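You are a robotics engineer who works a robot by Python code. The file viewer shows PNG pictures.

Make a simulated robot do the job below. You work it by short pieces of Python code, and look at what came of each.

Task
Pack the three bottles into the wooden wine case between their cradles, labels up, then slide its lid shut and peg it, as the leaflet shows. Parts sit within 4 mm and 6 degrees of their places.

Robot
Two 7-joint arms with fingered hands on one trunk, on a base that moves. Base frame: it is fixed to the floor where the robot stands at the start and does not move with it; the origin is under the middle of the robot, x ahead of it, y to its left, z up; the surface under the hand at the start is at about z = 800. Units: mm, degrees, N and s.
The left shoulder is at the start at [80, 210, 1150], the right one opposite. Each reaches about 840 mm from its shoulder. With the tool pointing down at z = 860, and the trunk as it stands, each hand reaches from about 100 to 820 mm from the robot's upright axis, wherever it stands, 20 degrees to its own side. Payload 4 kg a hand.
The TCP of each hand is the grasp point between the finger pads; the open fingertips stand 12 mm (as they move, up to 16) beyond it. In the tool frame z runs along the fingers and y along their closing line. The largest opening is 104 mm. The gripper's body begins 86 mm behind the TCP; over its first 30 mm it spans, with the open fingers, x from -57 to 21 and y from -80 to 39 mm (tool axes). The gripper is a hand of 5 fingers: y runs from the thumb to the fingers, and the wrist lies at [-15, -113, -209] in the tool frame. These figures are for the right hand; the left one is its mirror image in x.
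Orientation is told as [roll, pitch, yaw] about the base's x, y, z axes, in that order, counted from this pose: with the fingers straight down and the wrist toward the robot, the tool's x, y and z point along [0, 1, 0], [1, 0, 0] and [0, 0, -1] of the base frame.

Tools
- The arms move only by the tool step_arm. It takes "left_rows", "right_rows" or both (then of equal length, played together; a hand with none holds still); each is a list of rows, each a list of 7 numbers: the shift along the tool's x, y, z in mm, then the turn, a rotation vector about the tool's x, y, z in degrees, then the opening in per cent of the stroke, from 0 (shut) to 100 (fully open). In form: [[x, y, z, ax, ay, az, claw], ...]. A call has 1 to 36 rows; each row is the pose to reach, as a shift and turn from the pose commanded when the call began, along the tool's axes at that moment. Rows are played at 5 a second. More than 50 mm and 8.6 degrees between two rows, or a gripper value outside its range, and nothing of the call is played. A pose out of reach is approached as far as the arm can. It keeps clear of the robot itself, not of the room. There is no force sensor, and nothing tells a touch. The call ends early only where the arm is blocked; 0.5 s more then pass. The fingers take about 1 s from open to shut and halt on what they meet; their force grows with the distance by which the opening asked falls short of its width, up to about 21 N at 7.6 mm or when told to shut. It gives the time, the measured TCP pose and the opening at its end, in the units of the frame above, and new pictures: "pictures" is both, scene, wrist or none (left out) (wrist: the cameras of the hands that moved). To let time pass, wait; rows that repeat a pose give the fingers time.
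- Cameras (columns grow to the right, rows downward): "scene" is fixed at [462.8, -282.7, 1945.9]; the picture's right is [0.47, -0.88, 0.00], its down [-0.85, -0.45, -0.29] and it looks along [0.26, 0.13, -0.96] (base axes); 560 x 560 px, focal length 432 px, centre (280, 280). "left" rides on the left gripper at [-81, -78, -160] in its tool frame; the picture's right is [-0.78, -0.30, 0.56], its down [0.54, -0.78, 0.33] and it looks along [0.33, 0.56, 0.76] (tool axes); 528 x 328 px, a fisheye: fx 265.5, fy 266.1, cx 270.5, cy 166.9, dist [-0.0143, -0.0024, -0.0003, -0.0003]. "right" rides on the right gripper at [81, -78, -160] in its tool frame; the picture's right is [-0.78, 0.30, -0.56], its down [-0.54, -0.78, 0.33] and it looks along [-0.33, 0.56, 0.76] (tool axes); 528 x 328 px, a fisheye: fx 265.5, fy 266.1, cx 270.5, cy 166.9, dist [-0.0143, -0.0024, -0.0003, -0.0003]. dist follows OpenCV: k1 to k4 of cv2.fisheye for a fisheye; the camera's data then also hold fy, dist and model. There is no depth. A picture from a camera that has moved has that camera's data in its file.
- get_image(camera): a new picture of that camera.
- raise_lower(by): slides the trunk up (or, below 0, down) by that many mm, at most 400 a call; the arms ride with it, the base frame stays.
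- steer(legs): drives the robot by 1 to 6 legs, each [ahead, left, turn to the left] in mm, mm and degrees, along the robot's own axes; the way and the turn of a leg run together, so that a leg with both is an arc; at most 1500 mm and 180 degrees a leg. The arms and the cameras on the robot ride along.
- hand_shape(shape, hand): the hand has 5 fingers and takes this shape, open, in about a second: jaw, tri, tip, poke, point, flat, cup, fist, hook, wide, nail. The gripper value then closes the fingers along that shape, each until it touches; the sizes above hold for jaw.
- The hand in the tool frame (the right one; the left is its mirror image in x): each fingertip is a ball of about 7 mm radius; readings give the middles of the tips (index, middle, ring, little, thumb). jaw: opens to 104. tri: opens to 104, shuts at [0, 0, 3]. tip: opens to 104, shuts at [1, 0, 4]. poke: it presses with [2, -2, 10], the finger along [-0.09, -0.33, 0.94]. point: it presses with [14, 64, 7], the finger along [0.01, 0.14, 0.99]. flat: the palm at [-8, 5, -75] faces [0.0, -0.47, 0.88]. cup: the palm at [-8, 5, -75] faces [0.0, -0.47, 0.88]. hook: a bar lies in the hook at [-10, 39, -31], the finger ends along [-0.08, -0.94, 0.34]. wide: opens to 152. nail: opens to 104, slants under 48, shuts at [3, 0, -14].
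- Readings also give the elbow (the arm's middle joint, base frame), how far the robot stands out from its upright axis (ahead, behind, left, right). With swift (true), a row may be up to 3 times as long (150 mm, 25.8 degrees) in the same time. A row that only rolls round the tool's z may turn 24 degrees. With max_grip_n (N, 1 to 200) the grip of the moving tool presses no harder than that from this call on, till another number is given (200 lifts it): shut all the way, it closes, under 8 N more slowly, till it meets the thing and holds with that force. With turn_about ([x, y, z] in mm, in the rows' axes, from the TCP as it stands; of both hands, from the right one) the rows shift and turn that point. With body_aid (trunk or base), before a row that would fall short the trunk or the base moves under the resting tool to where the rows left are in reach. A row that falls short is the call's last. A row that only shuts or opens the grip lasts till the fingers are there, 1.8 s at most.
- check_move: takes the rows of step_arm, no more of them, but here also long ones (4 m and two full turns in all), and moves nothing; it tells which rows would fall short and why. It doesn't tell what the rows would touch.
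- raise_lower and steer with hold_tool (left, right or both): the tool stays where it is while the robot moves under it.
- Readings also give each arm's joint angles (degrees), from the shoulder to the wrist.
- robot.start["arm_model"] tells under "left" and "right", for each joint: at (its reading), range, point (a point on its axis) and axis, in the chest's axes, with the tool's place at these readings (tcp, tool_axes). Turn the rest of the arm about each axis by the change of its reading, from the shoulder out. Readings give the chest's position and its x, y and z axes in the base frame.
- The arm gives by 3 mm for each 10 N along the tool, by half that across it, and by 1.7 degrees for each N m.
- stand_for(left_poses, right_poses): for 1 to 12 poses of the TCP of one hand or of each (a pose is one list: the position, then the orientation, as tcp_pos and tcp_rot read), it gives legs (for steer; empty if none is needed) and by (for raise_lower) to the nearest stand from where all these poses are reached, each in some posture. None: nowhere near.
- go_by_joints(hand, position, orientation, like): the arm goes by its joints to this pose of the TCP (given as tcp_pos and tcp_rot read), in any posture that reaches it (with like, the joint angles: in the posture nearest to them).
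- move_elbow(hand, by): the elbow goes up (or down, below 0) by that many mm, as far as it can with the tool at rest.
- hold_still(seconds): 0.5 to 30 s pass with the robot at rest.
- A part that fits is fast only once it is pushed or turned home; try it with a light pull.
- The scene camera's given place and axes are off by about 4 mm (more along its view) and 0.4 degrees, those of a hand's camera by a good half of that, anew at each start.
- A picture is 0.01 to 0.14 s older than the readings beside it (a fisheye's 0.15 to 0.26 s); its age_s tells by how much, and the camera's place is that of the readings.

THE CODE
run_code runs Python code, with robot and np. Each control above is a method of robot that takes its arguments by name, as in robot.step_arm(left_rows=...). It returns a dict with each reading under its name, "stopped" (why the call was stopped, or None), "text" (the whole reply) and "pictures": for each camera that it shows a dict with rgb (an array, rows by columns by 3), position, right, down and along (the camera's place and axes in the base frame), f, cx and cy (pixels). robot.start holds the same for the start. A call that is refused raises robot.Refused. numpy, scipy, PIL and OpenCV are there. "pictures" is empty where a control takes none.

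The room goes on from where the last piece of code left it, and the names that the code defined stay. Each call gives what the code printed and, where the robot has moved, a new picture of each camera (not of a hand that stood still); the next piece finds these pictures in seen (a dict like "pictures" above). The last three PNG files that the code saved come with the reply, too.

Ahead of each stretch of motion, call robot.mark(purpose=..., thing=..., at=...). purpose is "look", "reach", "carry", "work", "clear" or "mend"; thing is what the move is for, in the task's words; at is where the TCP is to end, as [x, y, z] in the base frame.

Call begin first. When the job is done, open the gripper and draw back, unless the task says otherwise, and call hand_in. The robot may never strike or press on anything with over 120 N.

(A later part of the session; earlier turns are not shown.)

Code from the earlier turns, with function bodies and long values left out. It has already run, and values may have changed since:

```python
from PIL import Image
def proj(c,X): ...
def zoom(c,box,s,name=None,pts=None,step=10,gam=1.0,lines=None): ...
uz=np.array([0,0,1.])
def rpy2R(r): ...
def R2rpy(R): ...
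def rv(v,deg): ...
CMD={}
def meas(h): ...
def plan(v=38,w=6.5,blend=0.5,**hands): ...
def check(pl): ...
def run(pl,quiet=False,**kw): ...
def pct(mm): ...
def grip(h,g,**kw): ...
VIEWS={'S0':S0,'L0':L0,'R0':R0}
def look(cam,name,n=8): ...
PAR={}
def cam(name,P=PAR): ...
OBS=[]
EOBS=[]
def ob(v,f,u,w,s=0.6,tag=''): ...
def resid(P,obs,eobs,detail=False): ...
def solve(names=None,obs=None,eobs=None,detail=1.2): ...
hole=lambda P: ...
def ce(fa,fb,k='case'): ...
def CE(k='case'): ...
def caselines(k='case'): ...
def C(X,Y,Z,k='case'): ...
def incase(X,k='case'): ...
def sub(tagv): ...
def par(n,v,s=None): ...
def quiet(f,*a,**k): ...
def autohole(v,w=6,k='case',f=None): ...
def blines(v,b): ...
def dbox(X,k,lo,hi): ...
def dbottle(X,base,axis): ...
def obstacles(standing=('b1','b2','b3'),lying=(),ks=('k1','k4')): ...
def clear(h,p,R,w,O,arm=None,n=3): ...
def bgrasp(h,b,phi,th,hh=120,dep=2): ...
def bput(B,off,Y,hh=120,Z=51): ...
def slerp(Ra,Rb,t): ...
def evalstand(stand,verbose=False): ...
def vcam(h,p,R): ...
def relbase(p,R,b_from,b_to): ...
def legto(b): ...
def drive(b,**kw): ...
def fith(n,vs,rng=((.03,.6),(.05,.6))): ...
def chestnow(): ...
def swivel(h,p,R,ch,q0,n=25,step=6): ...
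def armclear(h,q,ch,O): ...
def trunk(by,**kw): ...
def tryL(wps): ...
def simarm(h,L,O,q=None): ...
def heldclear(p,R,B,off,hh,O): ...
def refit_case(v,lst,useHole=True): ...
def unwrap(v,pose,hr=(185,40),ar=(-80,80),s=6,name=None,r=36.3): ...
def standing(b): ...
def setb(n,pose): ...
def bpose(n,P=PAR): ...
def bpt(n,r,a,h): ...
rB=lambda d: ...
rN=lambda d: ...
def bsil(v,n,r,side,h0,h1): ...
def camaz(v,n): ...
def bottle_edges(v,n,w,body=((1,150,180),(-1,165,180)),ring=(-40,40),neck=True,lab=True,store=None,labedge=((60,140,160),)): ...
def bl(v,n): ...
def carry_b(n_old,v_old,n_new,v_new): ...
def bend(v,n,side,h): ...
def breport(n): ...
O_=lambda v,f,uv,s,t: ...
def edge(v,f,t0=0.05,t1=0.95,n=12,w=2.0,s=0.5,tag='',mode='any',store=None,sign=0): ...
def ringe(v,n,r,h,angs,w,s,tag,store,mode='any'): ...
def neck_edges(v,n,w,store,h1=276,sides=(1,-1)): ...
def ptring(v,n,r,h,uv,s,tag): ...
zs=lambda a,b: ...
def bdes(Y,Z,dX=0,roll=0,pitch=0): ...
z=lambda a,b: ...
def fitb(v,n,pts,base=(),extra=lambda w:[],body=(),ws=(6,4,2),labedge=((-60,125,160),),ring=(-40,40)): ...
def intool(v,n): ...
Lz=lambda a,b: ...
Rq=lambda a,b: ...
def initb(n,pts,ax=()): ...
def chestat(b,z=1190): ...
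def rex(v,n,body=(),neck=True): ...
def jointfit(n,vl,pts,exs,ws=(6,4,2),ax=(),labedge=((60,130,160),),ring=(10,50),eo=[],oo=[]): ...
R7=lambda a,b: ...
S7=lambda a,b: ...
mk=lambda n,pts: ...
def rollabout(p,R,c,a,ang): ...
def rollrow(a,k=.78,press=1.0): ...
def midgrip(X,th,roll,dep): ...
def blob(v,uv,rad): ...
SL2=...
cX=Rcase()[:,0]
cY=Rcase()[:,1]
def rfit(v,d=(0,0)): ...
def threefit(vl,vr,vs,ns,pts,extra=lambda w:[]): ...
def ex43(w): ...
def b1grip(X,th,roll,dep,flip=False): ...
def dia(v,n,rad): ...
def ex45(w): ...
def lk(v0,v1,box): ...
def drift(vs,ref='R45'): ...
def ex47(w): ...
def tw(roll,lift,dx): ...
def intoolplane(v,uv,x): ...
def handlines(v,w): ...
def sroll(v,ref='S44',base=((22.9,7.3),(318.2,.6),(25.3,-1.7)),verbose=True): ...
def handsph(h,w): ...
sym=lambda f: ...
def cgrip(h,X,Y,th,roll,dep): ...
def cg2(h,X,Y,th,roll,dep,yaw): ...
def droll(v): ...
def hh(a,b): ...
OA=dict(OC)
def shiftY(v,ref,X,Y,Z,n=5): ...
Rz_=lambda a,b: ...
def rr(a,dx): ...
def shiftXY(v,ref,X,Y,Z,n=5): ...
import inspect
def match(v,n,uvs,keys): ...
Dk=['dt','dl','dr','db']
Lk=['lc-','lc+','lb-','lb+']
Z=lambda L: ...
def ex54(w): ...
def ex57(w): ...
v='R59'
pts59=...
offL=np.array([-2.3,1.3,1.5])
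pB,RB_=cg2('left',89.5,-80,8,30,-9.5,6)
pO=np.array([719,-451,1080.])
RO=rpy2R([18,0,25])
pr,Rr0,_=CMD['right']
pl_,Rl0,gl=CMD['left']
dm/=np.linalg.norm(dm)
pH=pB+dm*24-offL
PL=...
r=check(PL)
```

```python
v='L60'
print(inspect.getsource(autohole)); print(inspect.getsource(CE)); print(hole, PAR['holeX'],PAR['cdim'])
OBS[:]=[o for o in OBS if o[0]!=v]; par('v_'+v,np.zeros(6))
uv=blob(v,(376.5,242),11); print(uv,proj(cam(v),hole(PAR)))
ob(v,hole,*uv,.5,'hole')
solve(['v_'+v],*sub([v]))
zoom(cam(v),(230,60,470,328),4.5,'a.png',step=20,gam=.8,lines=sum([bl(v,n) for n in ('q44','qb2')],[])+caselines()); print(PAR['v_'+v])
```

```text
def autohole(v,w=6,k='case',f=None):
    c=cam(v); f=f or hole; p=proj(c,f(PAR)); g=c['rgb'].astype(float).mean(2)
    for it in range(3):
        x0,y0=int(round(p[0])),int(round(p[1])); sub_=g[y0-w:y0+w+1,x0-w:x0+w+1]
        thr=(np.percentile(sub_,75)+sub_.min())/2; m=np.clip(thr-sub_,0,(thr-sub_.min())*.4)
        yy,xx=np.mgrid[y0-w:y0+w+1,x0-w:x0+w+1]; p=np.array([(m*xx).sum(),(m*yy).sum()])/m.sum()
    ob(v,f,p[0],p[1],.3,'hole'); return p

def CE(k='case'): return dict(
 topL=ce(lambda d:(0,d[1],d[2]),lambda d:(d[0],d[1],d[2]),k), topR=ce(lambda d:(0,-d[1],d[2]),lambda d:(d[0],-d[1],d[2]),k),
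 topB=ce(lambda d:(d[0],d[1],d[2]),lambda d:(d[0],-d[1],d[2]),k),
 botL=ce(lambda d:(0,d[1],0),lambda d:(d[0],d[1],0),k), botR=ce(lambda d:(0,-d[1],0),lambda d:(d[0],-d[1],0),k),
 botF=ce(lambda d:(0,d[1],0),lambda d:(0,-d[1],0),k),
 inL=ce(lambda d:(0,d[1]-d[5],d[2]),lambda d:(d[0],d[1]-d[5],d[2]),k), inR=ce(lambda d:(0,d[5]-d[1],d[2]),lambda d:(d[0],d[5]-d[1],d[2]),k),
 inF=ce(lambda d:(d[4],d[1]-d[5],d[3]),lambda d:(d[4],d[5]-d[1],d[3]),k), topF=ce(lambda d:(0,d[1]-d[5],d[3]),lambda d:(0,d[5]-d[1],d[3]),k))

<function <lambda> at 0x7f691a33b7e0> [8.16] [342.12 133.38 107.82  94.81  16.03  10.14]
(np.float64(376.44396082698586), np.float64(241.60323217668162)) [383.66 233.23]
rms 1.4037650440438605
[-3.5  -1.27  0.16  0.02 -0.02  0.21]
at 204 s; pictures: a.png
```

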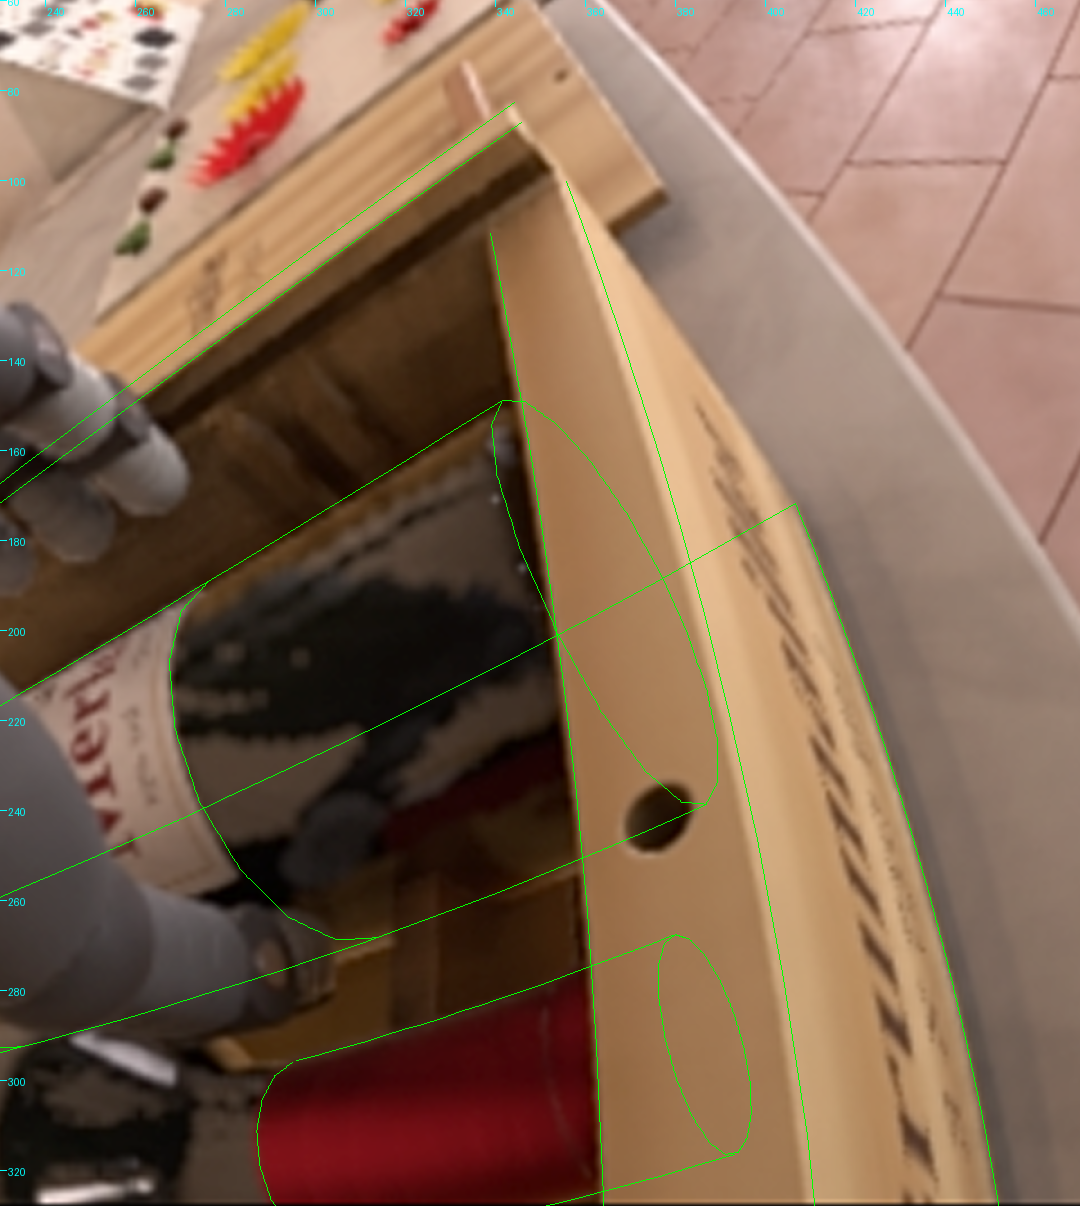

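```python
EOBS[:]=[o for o in EOBS if o[0]!=v]
EE=CE()
for w in (2.5,1.5):
    e=[]
    edge(v,EE['inF'],.4,.95,mode='lum',tag='inF',w=w,store=e)
    edge(v,EE['botF'],.5,.97,mode='sat',tag='botF',w=w,store=e)
    for s in (1,-1):
        q=proj(cam(v),np.array(bsil(v,'q44',rN,s,242,275)(PAR)))
        if q[0][1]<310: edge(v,bsil(v,'q44',rN,s,242,275),mode='red',tag='n3',w=w,store=e,s=1.2)
    o=sub([v])[0]+[O_(v,ce(lambda d:(0,-d[1],d[2]),lambda d:(0,-d[1],d[2]),'case').__call__ and (lambda P:C(0,-133.4,107.8)),(230+509/4.5,60+107/4.5),.8,'corner')]
    SD=solve(['v_'+v],o,e,detail=.5 if w<2 else False)
print(PAR['v_'+v],SD)
offN=meas('left')[0]+PAR['v_'+v][:3]-CMD['left'][0]; print(offN, incase(meas('left')[0]+PAR['v_'+v][:3]),incase(pB+dm*24))
# release options after the roll
for r in (22,23,24):
  for w_,sh in ((74,0),(76,1),(78,2),(80,3)):
    p,R=cg2('left',89.5,-80,8,r,-9.5,6); p=p-R[:,1]*sh; d=(uz*2-R[:,2]); d/=np.linalg.norm(d)
    print(r,w_,[clear('left',p+d*s,R,w_,OA,n=1)[0] for s in (0,3,6,10,15,22,30)])
```

```text
rms 0.721251977849631
L60 corner [ 0.37 -0.51]
L60 inF edge mean -0.21 sd 0.11 n 12
L60 botF edge mean 0.00 sd 0.10 n 12
L60 n3 edge mean 0.82 sd 0.16 n 12
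rms 0.7177755316892311
[-4.03 -1.8   0.04 -0.03 -0.07 -0.04] {'v_L60': array([0.18, 0.48, 0.56, 0.15, 0.13, 0.11])}
[-3.92 -2.1   0.35] [ 86.28 -71.28  82.41] [ 87.32 -67.66  83.56]
22 74 [(-2.2, 'wallR', 0), (-1.8, 'wallR', 0), (-1.4, 'wallR', 0), (-0.9, 'wallR', 0), (-0.3, 'wallR', 0), (0.5, 'wallR', 0), (1.5, 'wallR', 0)]
22 76 [(-2.2, 'wallR', 0), (-1.8, 'wallR', 0), (-1.4, 'wallR', 0), (-0.9, 'wallR', 0), (-0.3, 'wallR', 0), (0.5, 'wallR', 0), (1.5, 'wallR', 0)]
22 78 [(-2.2, 'wallR', 0), (-1.8, 'wallR', 0), (-1.4, 'wallR', 0), (-0.9, 'wallR', 0), (-0.3, 'wallR', 0), (0.5, 'wallR', 0), (1.5, 'wallR', 0)]
22 80 [(-2.2, 'wallR', 0), (-1.8, 'wallR', 0), (-1.4, 'wallR', 0), (-0.9, 'wallR', 0), (-0.3, 'wallR', 0), (0.5, 'wallR', 0), (1.5, 'wallR', 0)]
23 74 [(-1.7, 'wallR', 0), (-1.3, 'wallR', 0), (-1.0, 'wallR', 0), (-0.5, 'wallR', 0), (0.2, 'wallR', 0), (1.1, 'wallR', 0), (2.1, 'wallR', 0)]
23 76 [(-1.7, 'wallR', 0), (-1.3, 'wallR', 0), (-1.0, 'wallR', 0), (-0.5, 'wallR', 0), (0.2, 'wallR', 0), (1.1, 'wallR', 0), (2.1, 'wallR', 0)]
23 78 [(-1.7, 'wallR', 0), (-1.3, 'wallR', 0), (-1.0, 'wallR', 0), (-0.5, 'wallR', 0), (0.2, 'wallR', 0), (1.1, 'wallR', 0), (2.1, 'wallR', 0)]
23 80 [(-1.7, 'wallR', 0), (-1.4, 'b3', 21), (-1.0, 'wallR', 0), (-0.5, 'wallR', 0), (0.2, 'wallR', 0), (1.1, 'wallR', 0), (2.1, 'wallR', 0)]
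24 74 [(-1.3, 'wallR', 0), (-0.9, 'wallR', 0), (-0.5, 'wallR', 0), (0.0, 'wallR', 0), (0.7, 'wallR', 0), (1.6, 'wallR', 0), (2.7, 'wallR', 0)]
24 76 [(-1.3, 'wallR', 0), (-0.9, 'wallR', 0), (-0.5, 'wallR', 0), (0.0, 'wallR', 0), (0.7, 'wallR', 0), (1.6, 'wallR', 0), (2.7, 'wallR', 0)]
24 78 [(-1.3, 'wallR', 0), (-0.9, 'wallR', 0), (-0.5, 'wallR', 0), (0.0, 'wallR', 0), (0.7, 'wallR', 0), (1.6, 'wallR', 0), (2.7, 'wallR', 0)]
24 80 [(-1.7, 'b3', 21), (-1.7, 'b3', 21), (-1.2, 'b3', 21), (0.0, 'wallR', 0), (0.7, 'wallR', 0), (1.6, 'wallR', 0), (2.7, 'wallR', 0)]
at 204 s; pictures: none, as the robot has not moved
```

```python
offN=np.array([-3.7,-1.9,0.5])
pG=pB-offN
run(plan(left=[(pG+dm*17,RB_,pct(75),10),(pG,RB_,pct(75),9)],blend=.4))
look('left','L61'); look('scene','S61',4); droll('S61')
v='L61'; par('v_'+v,PAR['v_L60']*[1,1,1,0,0,0]); print(proj(cam(v),hole(PAR)))
zoom(cam(v),(230,60,470,328),4.5,'a.png',step=20,gam=.8,lines=sum([bl(v,n) for n in ('q44','qb2')],[])+caselines(),pts=[hole(PAR)]);
```

```text
t 205.2 stopped None base [272.7, 6.9, -8.7] chest [273.2, 0.2, 1190.6]
left [ 658.1 -191.4  863.3] [4.3, -29.6, -92.5] w 73.2 | meas-cmd [ 0.2  -1.81  1.19] [ 0.23  0.2  -0.18] 
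   q [-55.9, 16.9, 38.3, 90.9, 49.0, -72.7, -70.0] elbow [399.8, 129.7, 897.5]
S61 | X 21.8 roll  -4.5 (31/135) | X 319.1 roll  -0.8 (33/145) | X 25.4 roll   9.3 (24/101)
[356.7  223.78]
at 205 s; pictures: scene, left, a.png
```

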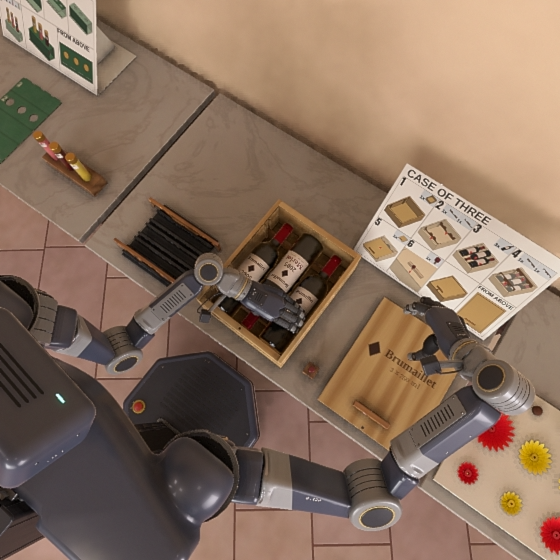

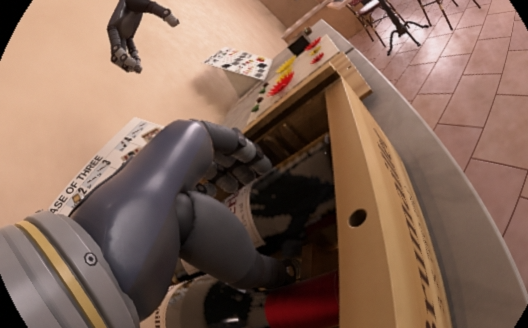

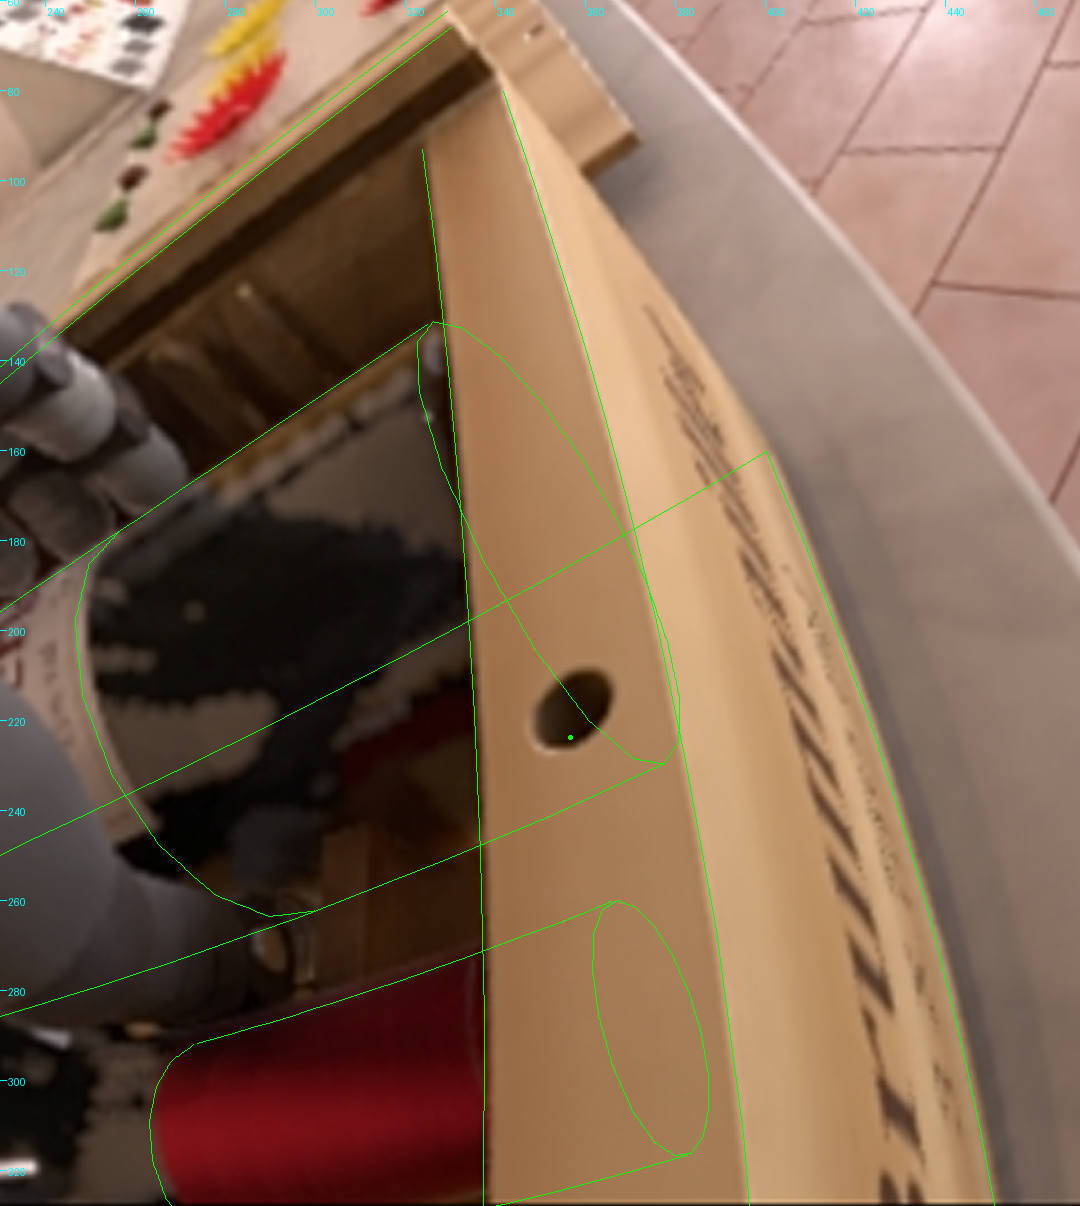

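```python
def lfit(v,uv0,rad=12,init=None):
    OBS[:]=[o for o in OBS if o[0]!=v]; par('v_'+v,np.zeros(6))
    uv=blob(v,uv0,rad); ob(v,hole,*uv,.5,'hole'); quiet(solve,['v_'+v],*sub([v]))
    EE=CE()
    for w in (3,1.5):
        e=[]
        edge(v,EE['inF'],.4,.95,mode='lum',tag='inF',w=w,store=e)
        edge(v,EE['botF'],.5,.97,mode='sat',tag='botF',w=w,store=e)
        quiet(solve,['v_'+v],sub([v])[0],e,detail=False)
    off=meas('left')[0]+PAR['v_'+v][:3]-CMD['left'][0]; print(v,PAR['v_'+v],'true-cmd',off,'true',incase(meas('left')[0]+PAR['v_'+v][:3])); return off
o61=lfit('L61',(357.5,217.5),13); print(incase(pB))
cB=C(89.5,-80,49.3)-np.array([-3.4,-1.6,0.5])
grip('left',0,max_grip_n=16,quiet=True)
run(plan(left=[rollabout(pG,RB_,cB,cX,a)+(0,) for a in (4,8)],w=2.5,blend=.3))
look('right','R62',4); look('scene','S62',4); droll('S62')
for k in ('S60','S61','S62'): print(k,lk)
ims=[zoom(cam(k),(280,280,330,330),10) for k in ('S60','S61','S62')]
W=Image.new('RGB',(1500,1000))
for i,im in enumerate(ims): W.paste(im,(500*i,0))
W.paste(zoom(cam('R60'),(90,110,170,190),6.25),(0,500)); W.paste(zoom(cam('R62'),(90,110,170,190),6.25),(1000,500)); W.save('a.png')
```

```text
L61 [-2.85 -0.09 -0.67  0.02  0.    0.06] true-cmd [-2.65 -1.9   0.51] true [ 90.08 -73.48  60.39]
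[ 89.04 -73.66  60.38]
t 207.7 stopped None base [272.7, 7.0, -8.7] chest [273.5, 0.6, 1190.6]
left [ 657.3 -191.6  863. ] [6.1, -22.4, -93.5] w 62.9 | meas-cmd [-0.34 -0.42  0.06] [-0.55 -0.45 -0.41] 
   q [-55.6, 19.9, 35.3, 92.3, 39.4, -76.3, -65.5] elbow [408.4, 118.1, 903.4]
S62 | X 21.8 roll  -5.1 (32/139) | X 318.6 roll  -3.7 (32/143) | X 25.0 roll   4.4 (41/95)
S60 <function lk at 0x7f691a20e700>
S61 <function lk at 0x7f691a20e700>
S62 <function lk at 0x7f691a20e700>
at 208 s; pictures: scene, left, a.png
```

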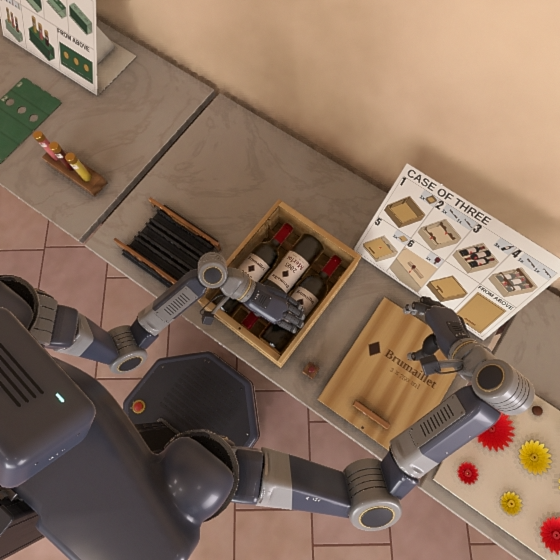

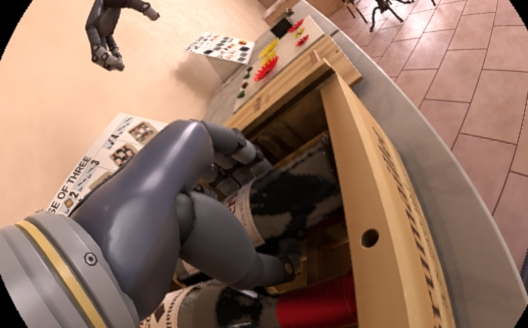

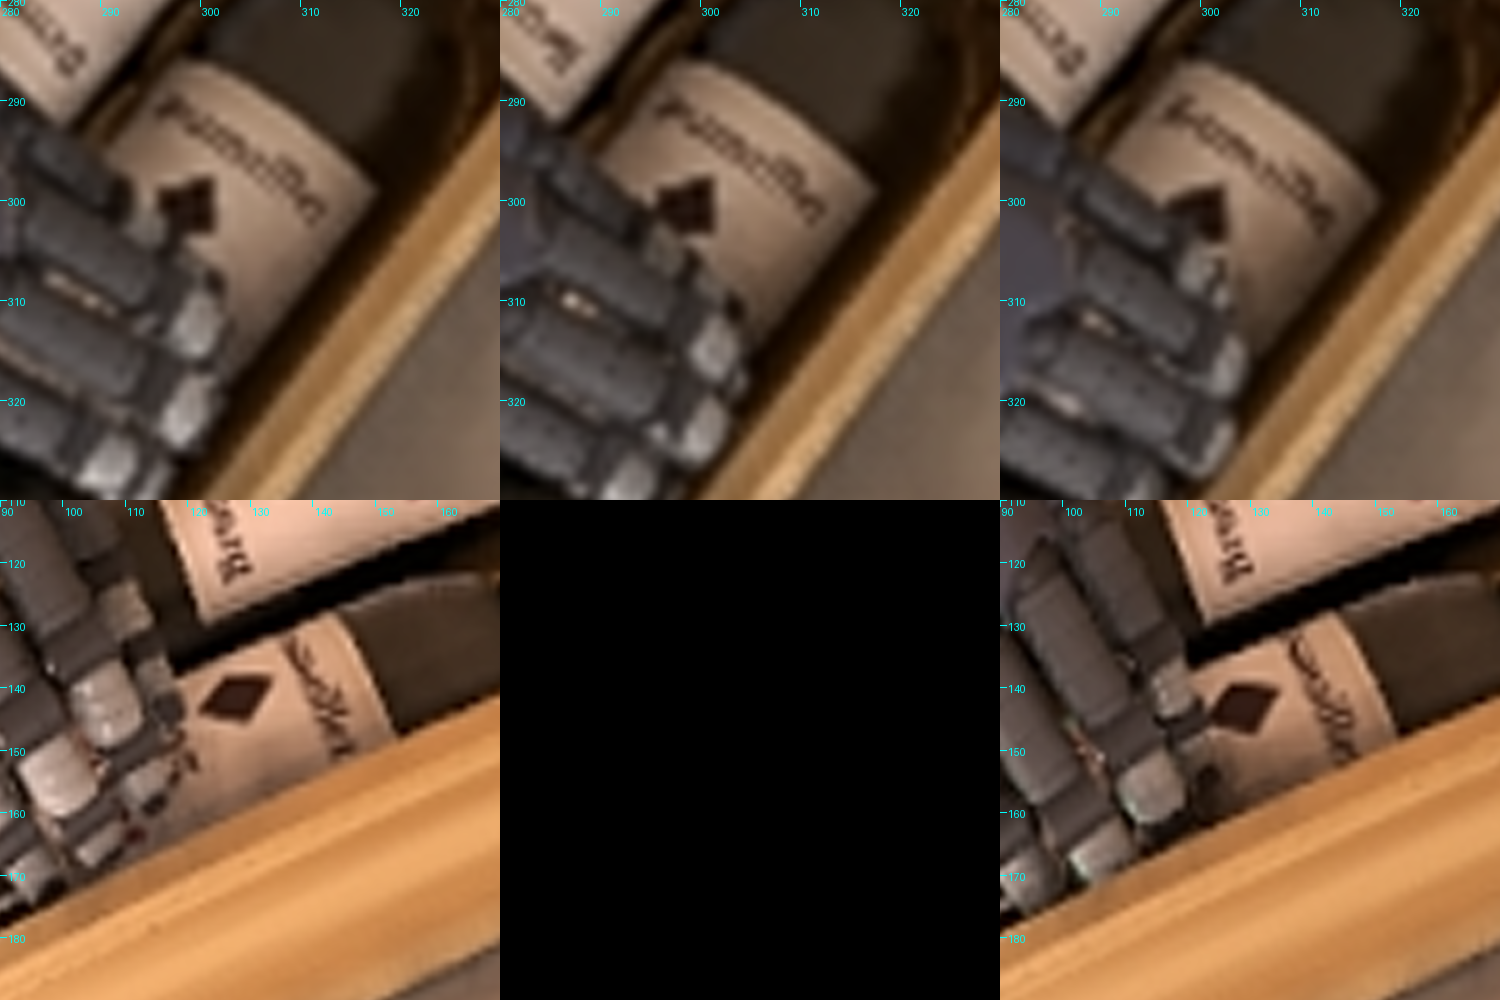

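```python
print(SL2)
for k in ('R60','R62'):
    par('v_'+k,np.zeros(6))
    try: rfit(k)
    except Exception as ex: print(ex)
    c=cam(k); uv=blob(k,(127.5,142) if k=='R60' else (128.5,143.3),6.5)
    # intersect with cylinder
    best=min(((np.linalg.norm(proj(c,C(X,-80+36.3*np.sin(np.radians(a)),49.3+36.3*np.cos(np.radians(a))))-uv),X,a) for X in np.arange(148,158,.25) for a in np.arange(-12,16,.25)))
    print(k,uv,best)
for k in ('S54','S59','S60','S61','S62'):
    try: refit_case(k,SL2)
    except Exception as ex: print(k,ex)
```

```text
[('topB', 0.05, 0.3, 'sat'), ('topB', 0.7, 0.95, 'sat'), ('botR', 0.05, 0.8, 'sat'), ('botF', 0.1, 0.95, 'sat'), ('inF', 0.1, 0.95, 'lum'), ('inR', 0.25, 0.7, 'lum')]
R60 [-1.24 -0.38  0.84  0.06  0.09  0.12]
R60 (np.float64(127.73218559172103), np.float64(141.58285996918218)) (np.float64(0.032252457523034433), np.float64(152.25), np.float64(6.25))
R62 [-1.23 -0.26  0.92  0.06  0.09  0.12]
R62 (np.float64(128.04064928390062), np.float64(143.43059934488608)) (np.float64(0.059754392014439585), np.float64(151.0), np.float64(1.25))
S54 [0.54 0.99 0.47] 0.7816958992428382
S59 [0.35 0.01 0.2 ] 0.551768923081119
S60 [ 0.26  0.12 -0.06] 0.2218645175457923
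S61 [ 0.27 -0.06  0.03] 0.3704783807125432
S62 [ 0.25  0.21 -0.08] 0.20484494521486124
at 208 s; pictures: none, as the robot has not moved
```

```python
p2,R2=rollabout(pG,RB_,cB,cX,10.2)
run(plan(left=[(p2,R2,0)],w=2.5,blend=.2),quiet=True)
def rroll(k,Y,X0,rad=6.5,a0=0):
    c=cam(k); uv=blob(k,proj(c,C(X0,Y+36.3*np.sin(np.radians(a0)),85.6)),rad)
    best=min(((np.linalg.norm(proj(c,C(X,Y+36.3*np.sin(np.radians(a)),49.3+36.3*np.cos(np.radians(a))))-uv),X,a) for X in np.arange(X0-5,X0+5,.25) for a in np.arange(-14,14,.25)))
    return 'X %.1f roll %.1f'%(best[1],best[2])
look('right','R63',4); par('v_R63',PAR['v_R62']); print(rroll('R63',-80,152))
robot.mark(purpose='clear',thing='second bottle',at=list(map(float,p2+dm*60)))
d2=(uz-R2[:,2]); d2/=np.linalg.norm(d2)
pa=p2-R2[:,1]*1.5+d2*1.5
rows=[(pa,R2,pct(73)),(pa+d2*2,R2,pct(74))]
run({'left':rows},quiet=True)
run(plan(left=[(pa+d2*12+cY*1.0,R2,pct(75),7),(pa+d2*28+cY*2,R2,pct(75),12),(pa+d2*70+cY*6,R2,pct(75),25)],blend=.3))
look('right','R64'); look('left','L64'); look('scene','S64'); droll('S64'); par('v_R64',np.zeros(6)); rfit('R64')
print(rroll('R64',-80,152),'|',rroll('R64',0,191,6),'|',rroll('R64',80,149.5,4.5,-3))
zoom(cam('R64'),(20,20,260,220),5,'a.png',step=20);
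```

```text
X 150.5 roll 2.5
t 210.8 stopped None base [272.7, 6.9, -8.7] chest [274.2, 1.6, 1189.4]
left [ 655.4 -173.4  933.9] [5.8, -19.8, -93.1] w 75.1 | meas-cmd [-0.15 -1.45  0.92] [-0.11  0.05 -0.13] 
   q [-52.1, 26.5, 32.6, 101.4, 33.5, -90.5, -56.6] elbow [432.6, 91.2, 913.7]
S64 | X 20.2 roll  -7.2 (30/109) | X 318.8 roll  -3.6 (35/150) | X 25.0 roll   3.7 (77/100)
R64 [-0.95 -0.83  0.88 -0.01  0.05  0.06]
X 152.0 roll 1.0 | X 189.8 roll -5.2 | X 148.2 roll -7.8
at 211 s; pictures: scene, left, a.png
```

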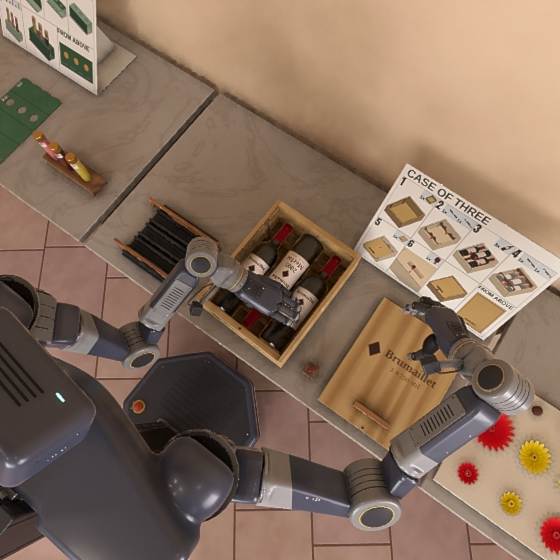

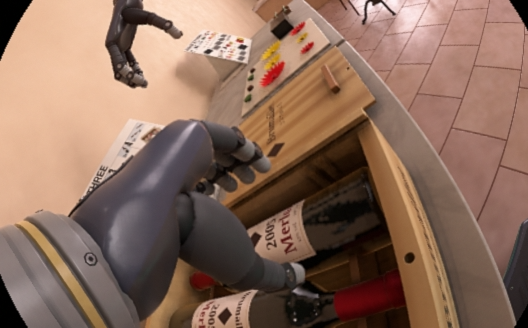

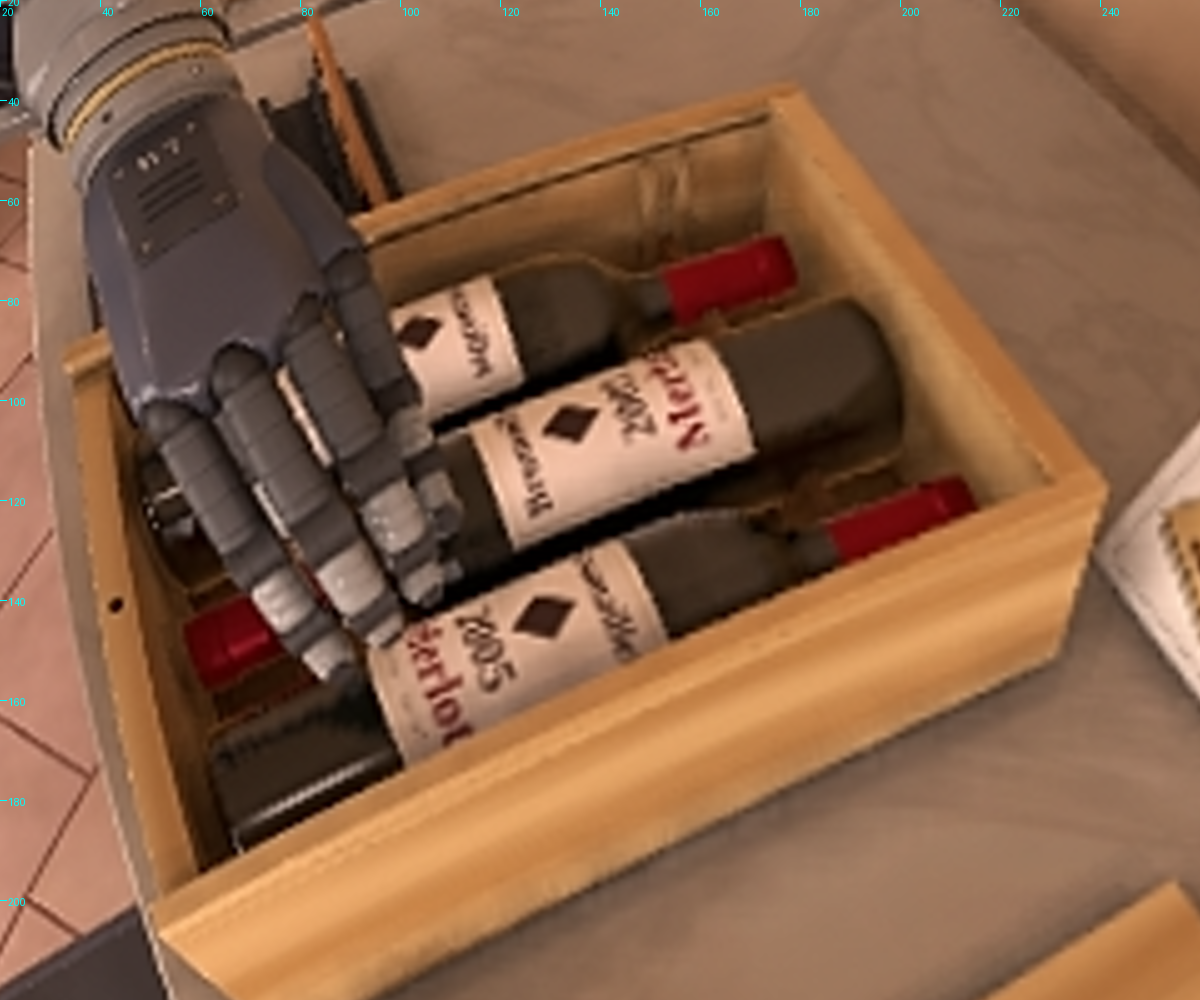

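```python
p,R,g=CMD['left']; pP=np.array([895.3,204.4,937.6]); RP=rpy2R([0,0,-8.2])
PL=plan(left=[(np.array([730,-60,1005.]),slerp(R,RP,.2),pct(60)),(np.array([850,130,985.]),slerp(R,RP,.7),pct(40)),(pP,RP,pct(28))],blend=.7)
simarm('left',PL['left'],OA); r=check(PL)
if 'every row' in r['text']:
    robot.mark(purpose='reach',thing='upper cradle (front)',at=list(map(float,pP)))
    run(PL)
    look('left','L65'); look('right','R65'); look('scene','S65',16); droll('S65')
    par('v_R65',np.zeros(6)); rfit('R65')
    print(rroll('R65',-80,152),'|',rroll('R65',0,191,6),'|',rroll('R65',80,149.5,4.5,-3))
    zoom(cam('S65'),(200,200,370,370),7,'a.png')
    zoom(cam('R65'),(20,20,260,220),5,'b.png',step=20)
```

```text
0 [-50.  26.  31. 101.  34. -90. -56.] e0 elb [434.  93. 913.] (60, 'wallL') (36.5, 'b3', 20)
3 [-30.  29.  18. 106.  36. -98. -46.] e0 elb [479. 112. 919.] (71, 'wallL') (68.1, 'b1', 20)
6 [  4.  34.  -8. 107.  44. -98. -30.] e0 elb [532. 189. 930.] (72, 'k1') (71.9, 'wallL', 20)
9 [ 25.  38. -24. 103.  43. -94. -18.] e0 elb [544. 255. 944.] (79, 'k1') (87.8, 'wallL', 0)
12 [ 36.  44. -32.  96.  38. -90.  -8.] e0 elb [551. 297. 962.] (92, 'k1') (125.6, 'k4', 20)
15 [ 38.  46. -36.  89.  28. -86.   4.] e0 elb [552. 310. 969.] (98, 'k1') (114.8, 'k4', 20)
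17 [ 39.  46. -38.  87.  27. -86.   7.] e0 elb [553. 314. 972.] (100, 'k1') (114.1, 'k4', 20)
18 rows: every row is in reach
left fingertips at the last pose, as now bent (base frame): [[940.0, 191.0, 934.0], [943.0, 208.0, 934.0], [945.0, 225.0, 938.0], [947.0, 238.0, 951.0], [851.0, 210.0, 935.0]]
t 214.8 stopped None base [272.7, 7.0, -8.7] chest [275.0, 1.3, 1189.8]
left [897.7 203.  938.8] [0.0, 0.1, -8.6] w 28.3 | meas-cmd [ 2.4 -1.4  1.2] [ 0.01  0.1  -0.4 ] 
   q [-11.7, 46.7, 38.1, 87.3, -11.9, -91.0, -29.3] elbow [569.8, 113.1, 972.4]
S65 | X 22.3 roll  -6.6 (37/156) | X 318.8 roll  -3.7 (38/164) | X 26.2 roll   2.8 (36/162)
R65 [-0.01 -0.17  0.13 -0.06 -0.04  0.  ]
X 153.2 roll 0.8 | X 191.0 roll -5.8 | X 149.5 roll -8.5
at 215 s; pictures: scene, left, a.png, b.png
```

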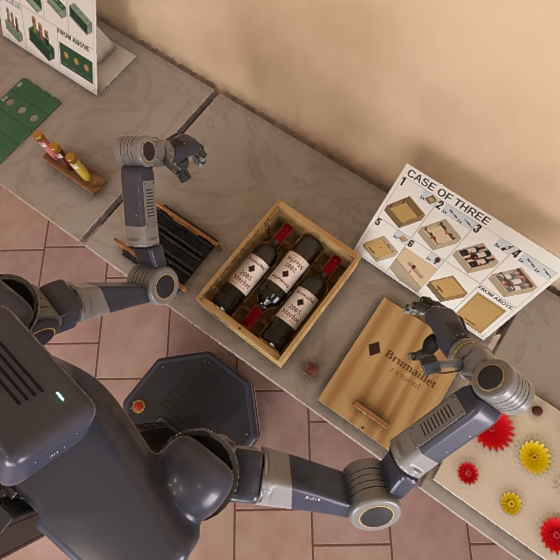

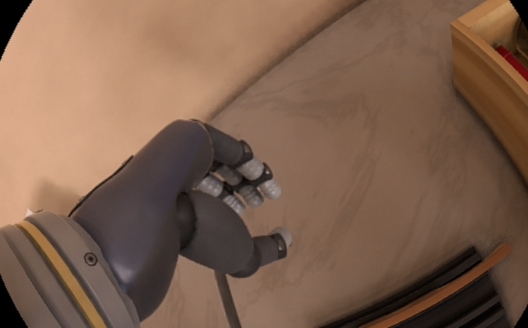

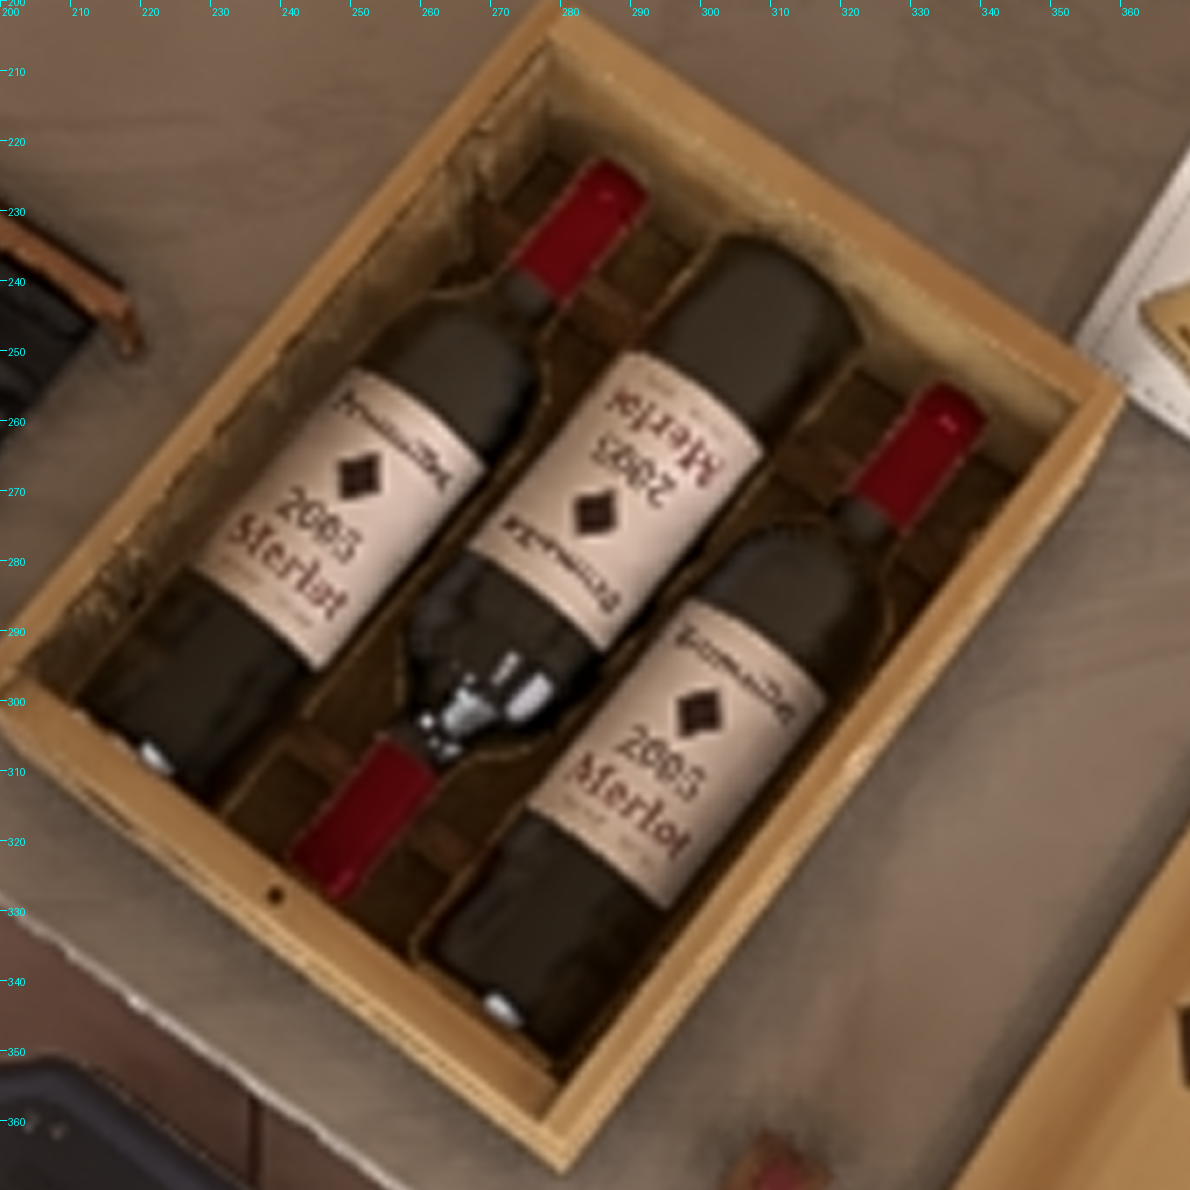

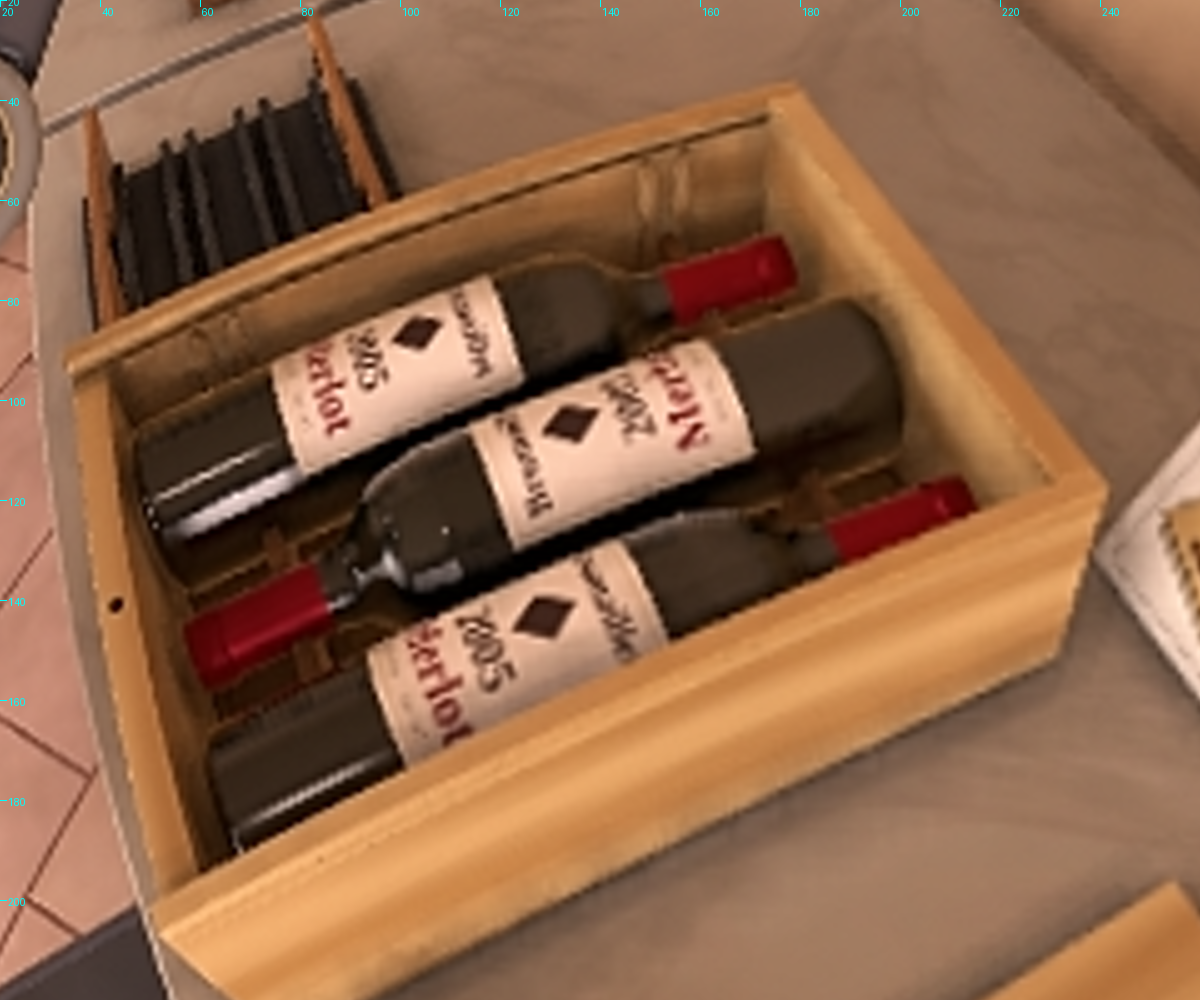

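```python
def labedge(n,az): return lambda P:(bpt(n,rB,az,68)(P),bpt(n,rB,az,160)(P))
def jointroll(vs,vr,r0=(-6,-3,3),X0=(22.3,318.8,26.2),verbose=True):
    ns=('qb1','q44','qb2')
    for n,Y,r,X in zip(ns,(80,0,-80),r0,X0):
        p,R=bdes(Y,49); p=p+cX*(X-incase(p)[0]); setb(n,(p,rv(cX,-r)@R)); par(n,np.zeros(6),[.7,.7,3,.25,.25,20])
    o=[]
    for n,rad in zip(ns,(4.5,6,6.5)):
        o+=[O_(vs,bpt(n,rB,0,127.5),dia(vs,n,4.3)[2],.15,n+'d')]
        if vr: o+=[O_(vr,bpt(n,rB,0,127.5),dia(vr,n,rad)[2],.25,n+'d')]
    for w in (2,1.5,1.2):
        e=[]
        for n in ns:
            for vv in [vs]+([vr] if vr else []):
                for s in (1,-1):
                    if vv==vr and n=='qb2' and proj(cam(vv),bsil(vv,n,rN,s,245,280)(PAR)[0])[1]>127: continue
                    edge(vv,bsil(vv,n,rN,s,245,280),mode='red',tag=n+'neck%d'%s,w=w,store=e,s=.3)
                cp=cam(vv)['position']
                for az in (60,-60):
                    A,B=labedge(n,az)(PAR); p,R=bpose(n); m=(A+B)/2; nn=m-(p+R[:,2]*114); nn/=np.linalg.norm(nn); vw=(cp-m)/np.linalg.norm(cp-m)
                    if nn@vw>.25 and not(vv==vr and n=='qb2'): edge(vv,labedge(n,az),mode='lum',tag=n+'lab%d'%az,w=w,store=e,s=.3)
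        SD=quiet(solve,list(ns),o,e,detail=False)
    if verbose: resid(PAR,o,e,.15)
    print([SD[n][5].round(1) for n in ns])
    for n in ns: breport(n)
jointroll('S65','R65')
jointroll('S65',None,verbose=False)
```

```text
R65 qb1d [ 0.04 -0.15]
S65 q44d [0.11 0.16]
R65 qb2d [ 0.1 -0.3]
S65 qb1neck1 edge mean -0.39 sd 0.09 n 12
S65 qb1neck-1 edge mean 0.46 sd 0.06 n 12
S65 qb1lab60 edge mean 0.03 sd 0.05 n 12
S65 qb1lab-60 edge mean 0.11 sd 0.15 n 12
R65 qb1neck1 edge mean -0.32 sd 0.14 n 12
R65 qb1neck-1 edge mean 0.32 sd 0.08 n 12
R65 qb1lab60 edge mean 0.01 sd 0.03 n 12
S65 q44neck1 edge mean -0.25 sd 0.06 n 12
S65 q44neck-1 edge mean 0.27 sd 0.12 n 12
S65 q44lab60 edge mean 0.16 sd 0.06 n 12
S65 q44lab-60 edge mean -0.34 sd 0.06 n 12
R65 q44neck1 edge mean -0.46 sd 0.09 n 12
R65 q44neck-1 edge mean 0.45 sd 0.13 n 12
R65 q44lab-60 edge mean -0.01 sd 0.11 n 12
S65 qb2neck1 edge mean -0.43 sd 0.05 n 12
S65 qb2neck-1 edge mean 0.44 sd 0.11 n 12
S65 qb2lab60 edge mean 0.03 sd 0.05 n 12
S65 qb2lab-60 edge mean -0.33 sd 0.07 n 12
R65 qb2neck-1 edge mean 0.13 sd 0.19 n 12
[np.float64(0.7), np.float64(0.8), np.float64(0.8)]
qb1 base [22.28 79.2  48.45] h120 [142.28  79.07  48.26] top [317.28  78.87  47.98] label roll -5.1
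q44 base [318.86  -0.58  48.63] h120 [198.86  -0.23  48.51] top [23.87  0.27 48.32] label roll -4.0
qb2 base [ 26.   -78.62  48.66] h120 [146.   -79.57  48.05] top [320.99 -80.96  47.17] label roll 2.4
[np.float64(0.9), np.float64(0.9), np.float64(0.9)]
qb1 base [22.35 79.07 48.73] h120 [142.35  78.93  48.64] top [317.35  78.72  48.52] label roll -4.9
q44 base [318.83  -0.63  48.99] h120 [198.83  -0.32  49.  ] top [23.83  0.14 49.02] label roll -3.8
qb2 base [ 26.21 -78.82  49.19] h120 [146.2  -79.66  49.04] top [321.2  -80.9   48.82] label roll 2.6
at 215 s; pictures: none, as the robot has not moved
```

```python
for k in ('R51','R52','R53'): print(k,VIEWS[k]['tool'][0],R2rpy(VIEWS[k]['tool'][1]),incase(VIEWS[k]['tool'][0]),PAR['v_'+k])
for r in (22,24,26,28,30):
    p,R=cg2('right',89.5,80,8,-r,-9.5,-6); d=(uz-R[:,2]); d/=np.linalg.norm(d)
    print(r,incase(p),R2rpy(R),clear('right',p,R,74,OA,n=3),[clear('right',p+d*s,R,75,OA,n=1)[0] for s in (3,6,10,15,22)])
pA,RA=cg2('right',89.5,80,8,-29,-9.5,-6); dA=(uz-RA[:,2]); dA/=np.linalg.norm(dA)
offR=np.array([1.0,2.0,1.0]); pHA=pA+dA*24-offR
pr,Rr0,_=CMD['right']
PL=plan(right=[(np.array([700,-290,1050.]),slerp(Rr0,RA,.5),pct(75)),(pHA+dA*70,RA,pct(75)),(pHA,RA,pct(75),22)],blend=.7)
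l=CMD['left']; print(min(hh((l[0],l[1],28),(b[0],b[1],b[2]*1.04)) for b in PL['right']))
simarm('right',PL['right'],OA); r=check(PL)
def rendview(v,name):
    zoom(cam(v),(0,0,528,328),2.4,name,step=20,gam=.8,lines=caselines(),pts=[hole(PAR)])
rendview('R51','a.png')
```

```text
R51 [670.3 -56.2 900.4] [ -5.5 -22.8  74.2] [82.93 62.45 98.17] [ 1.36  0.09  0.34 -0.07  0.01  0.14]
R52 [676.4 -47.7 864.2] [ -5.7 -23.7  73.9] [87.57 71.83 61.97] [-0.21  0.95 -0.26 -0.11  0.09  0.05]
R53 [678.8 -49.1 863.4] [ -4.2 -33.1  73.9] [90.16 70.84 61.17] [-0.21  0.95 -0.26 -0.11  0.09  0.05]
22 [89.04 75.26 61.16] [ -5.58 -21.87  74.18] [(-2.2, 'wallL', 0), (0.3, 'b1', 5), (0.3, 'rib', 1)] [(-2.1, 'wallL', 0), (-1.5, 'wallL', 0), (-0.8, 'wallL', 0), (0.1, 'wallL', 0), (1.4, 'wallL', 0)]
24 [89.04 74.85 60.98] [ -5.34 -23.86  74.08] [(-1.3, 'wallL', 0), (0.3, 'b1', 5), (0.8, 'rib', 1)] [(-1.1, 'wallL', 0), (-0.6, 'wallL', 0), (0.2, 'wallL', 0), (1.2, 'wallL', 0), (2.6, 'wallL', 0)]
26 [89.04 74.45 60.8 ] [ -5.08 -25.85  73.97] [(-0.4, 'wallL', 0), (0.3, 'b1', 5), (1.5, 'rib', 1)] [(-0.2, 'wallL', 0), (0.5, 'wallL', 0), (1.3, 'wallL', 0), (2.4, 'wallL', 0), (3.9, 'wallL', 0)]
28 [89.04 74.05 60.6 ] [ -4.82 -27.83  73.85] [(0.3, 'b1', 5), (0.6, 'wallL', 0), (0.9, 'b3', 22)] [(0.8, 'wallL', 0), (1.5, 'wallL', 0), (2.5, 'b3', 21), (3.6, 'wallL', 0), (5.3, 'wallL', 0)]
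30 [89.04 73.66 60.38] [ -4.55 -29.82  73.72] [(-0.8, 'b3', 22), (0.3, 'b1', 5), (1.6, 'wallL', 0)] [(0.2, 'b3', 22), (1.7, 'b3', 21), (1.7, 'b3', 21), (2.5, 'b3', 21), (5.2, 'b3', 21)]
196
0 [ 64.  80. -53.  64.  99. -96. -27.] e0 elb [ 394. -501. 1127.] (287, 'table') (218.6, 'wallR', 0)
3 [ 68.  74. -58.  82. 106. -87. -29.] e0 elb [ 369. -498. 1095.] (264, 'table') (162.4, 'wallR', 0)
6 [ 67.  61. -62.  99. 103. -78. -35.] e0 elb [ 367. -472. 1037.] (213, 'table') (102.1, 'wallR', 20)
9 [ 64.  48. -71. 108.  94. -69. -42.] e0 elb [ 368. -432.  985.] (164, 'wallR') (71.8, 'b2', 20)
12 [ 60.  37. -80. 108.  85. -62. -52.] e0 elb [ 367. -389.  948.] (87, 'wallR') (36.5, 'b3', 20)
15 [ 61.  31. -85. 102.  83. -59. -61.] e0 elb [ 354. -365.  930.] (44, 'wallR') (6.2, 'b3', 21)
16 [ 61.  30. -85. 102.  82. -60. -61.] e0 elb [ 353. -363.  929.] (42, 'wallR') (5.0, 'b3', 21)
17 rows: every row is in reach
right fingertips at the last pose, as now bent (base frame): [[680.0, -11.0, 903.0], [697.0, -15.0, 905.0], [712.0, -22.0, 909.0], [722.0, -33.0, 921.0], [664.0, -90.0, 860.0]]
at 215 s; pictures: scene, a.png
```

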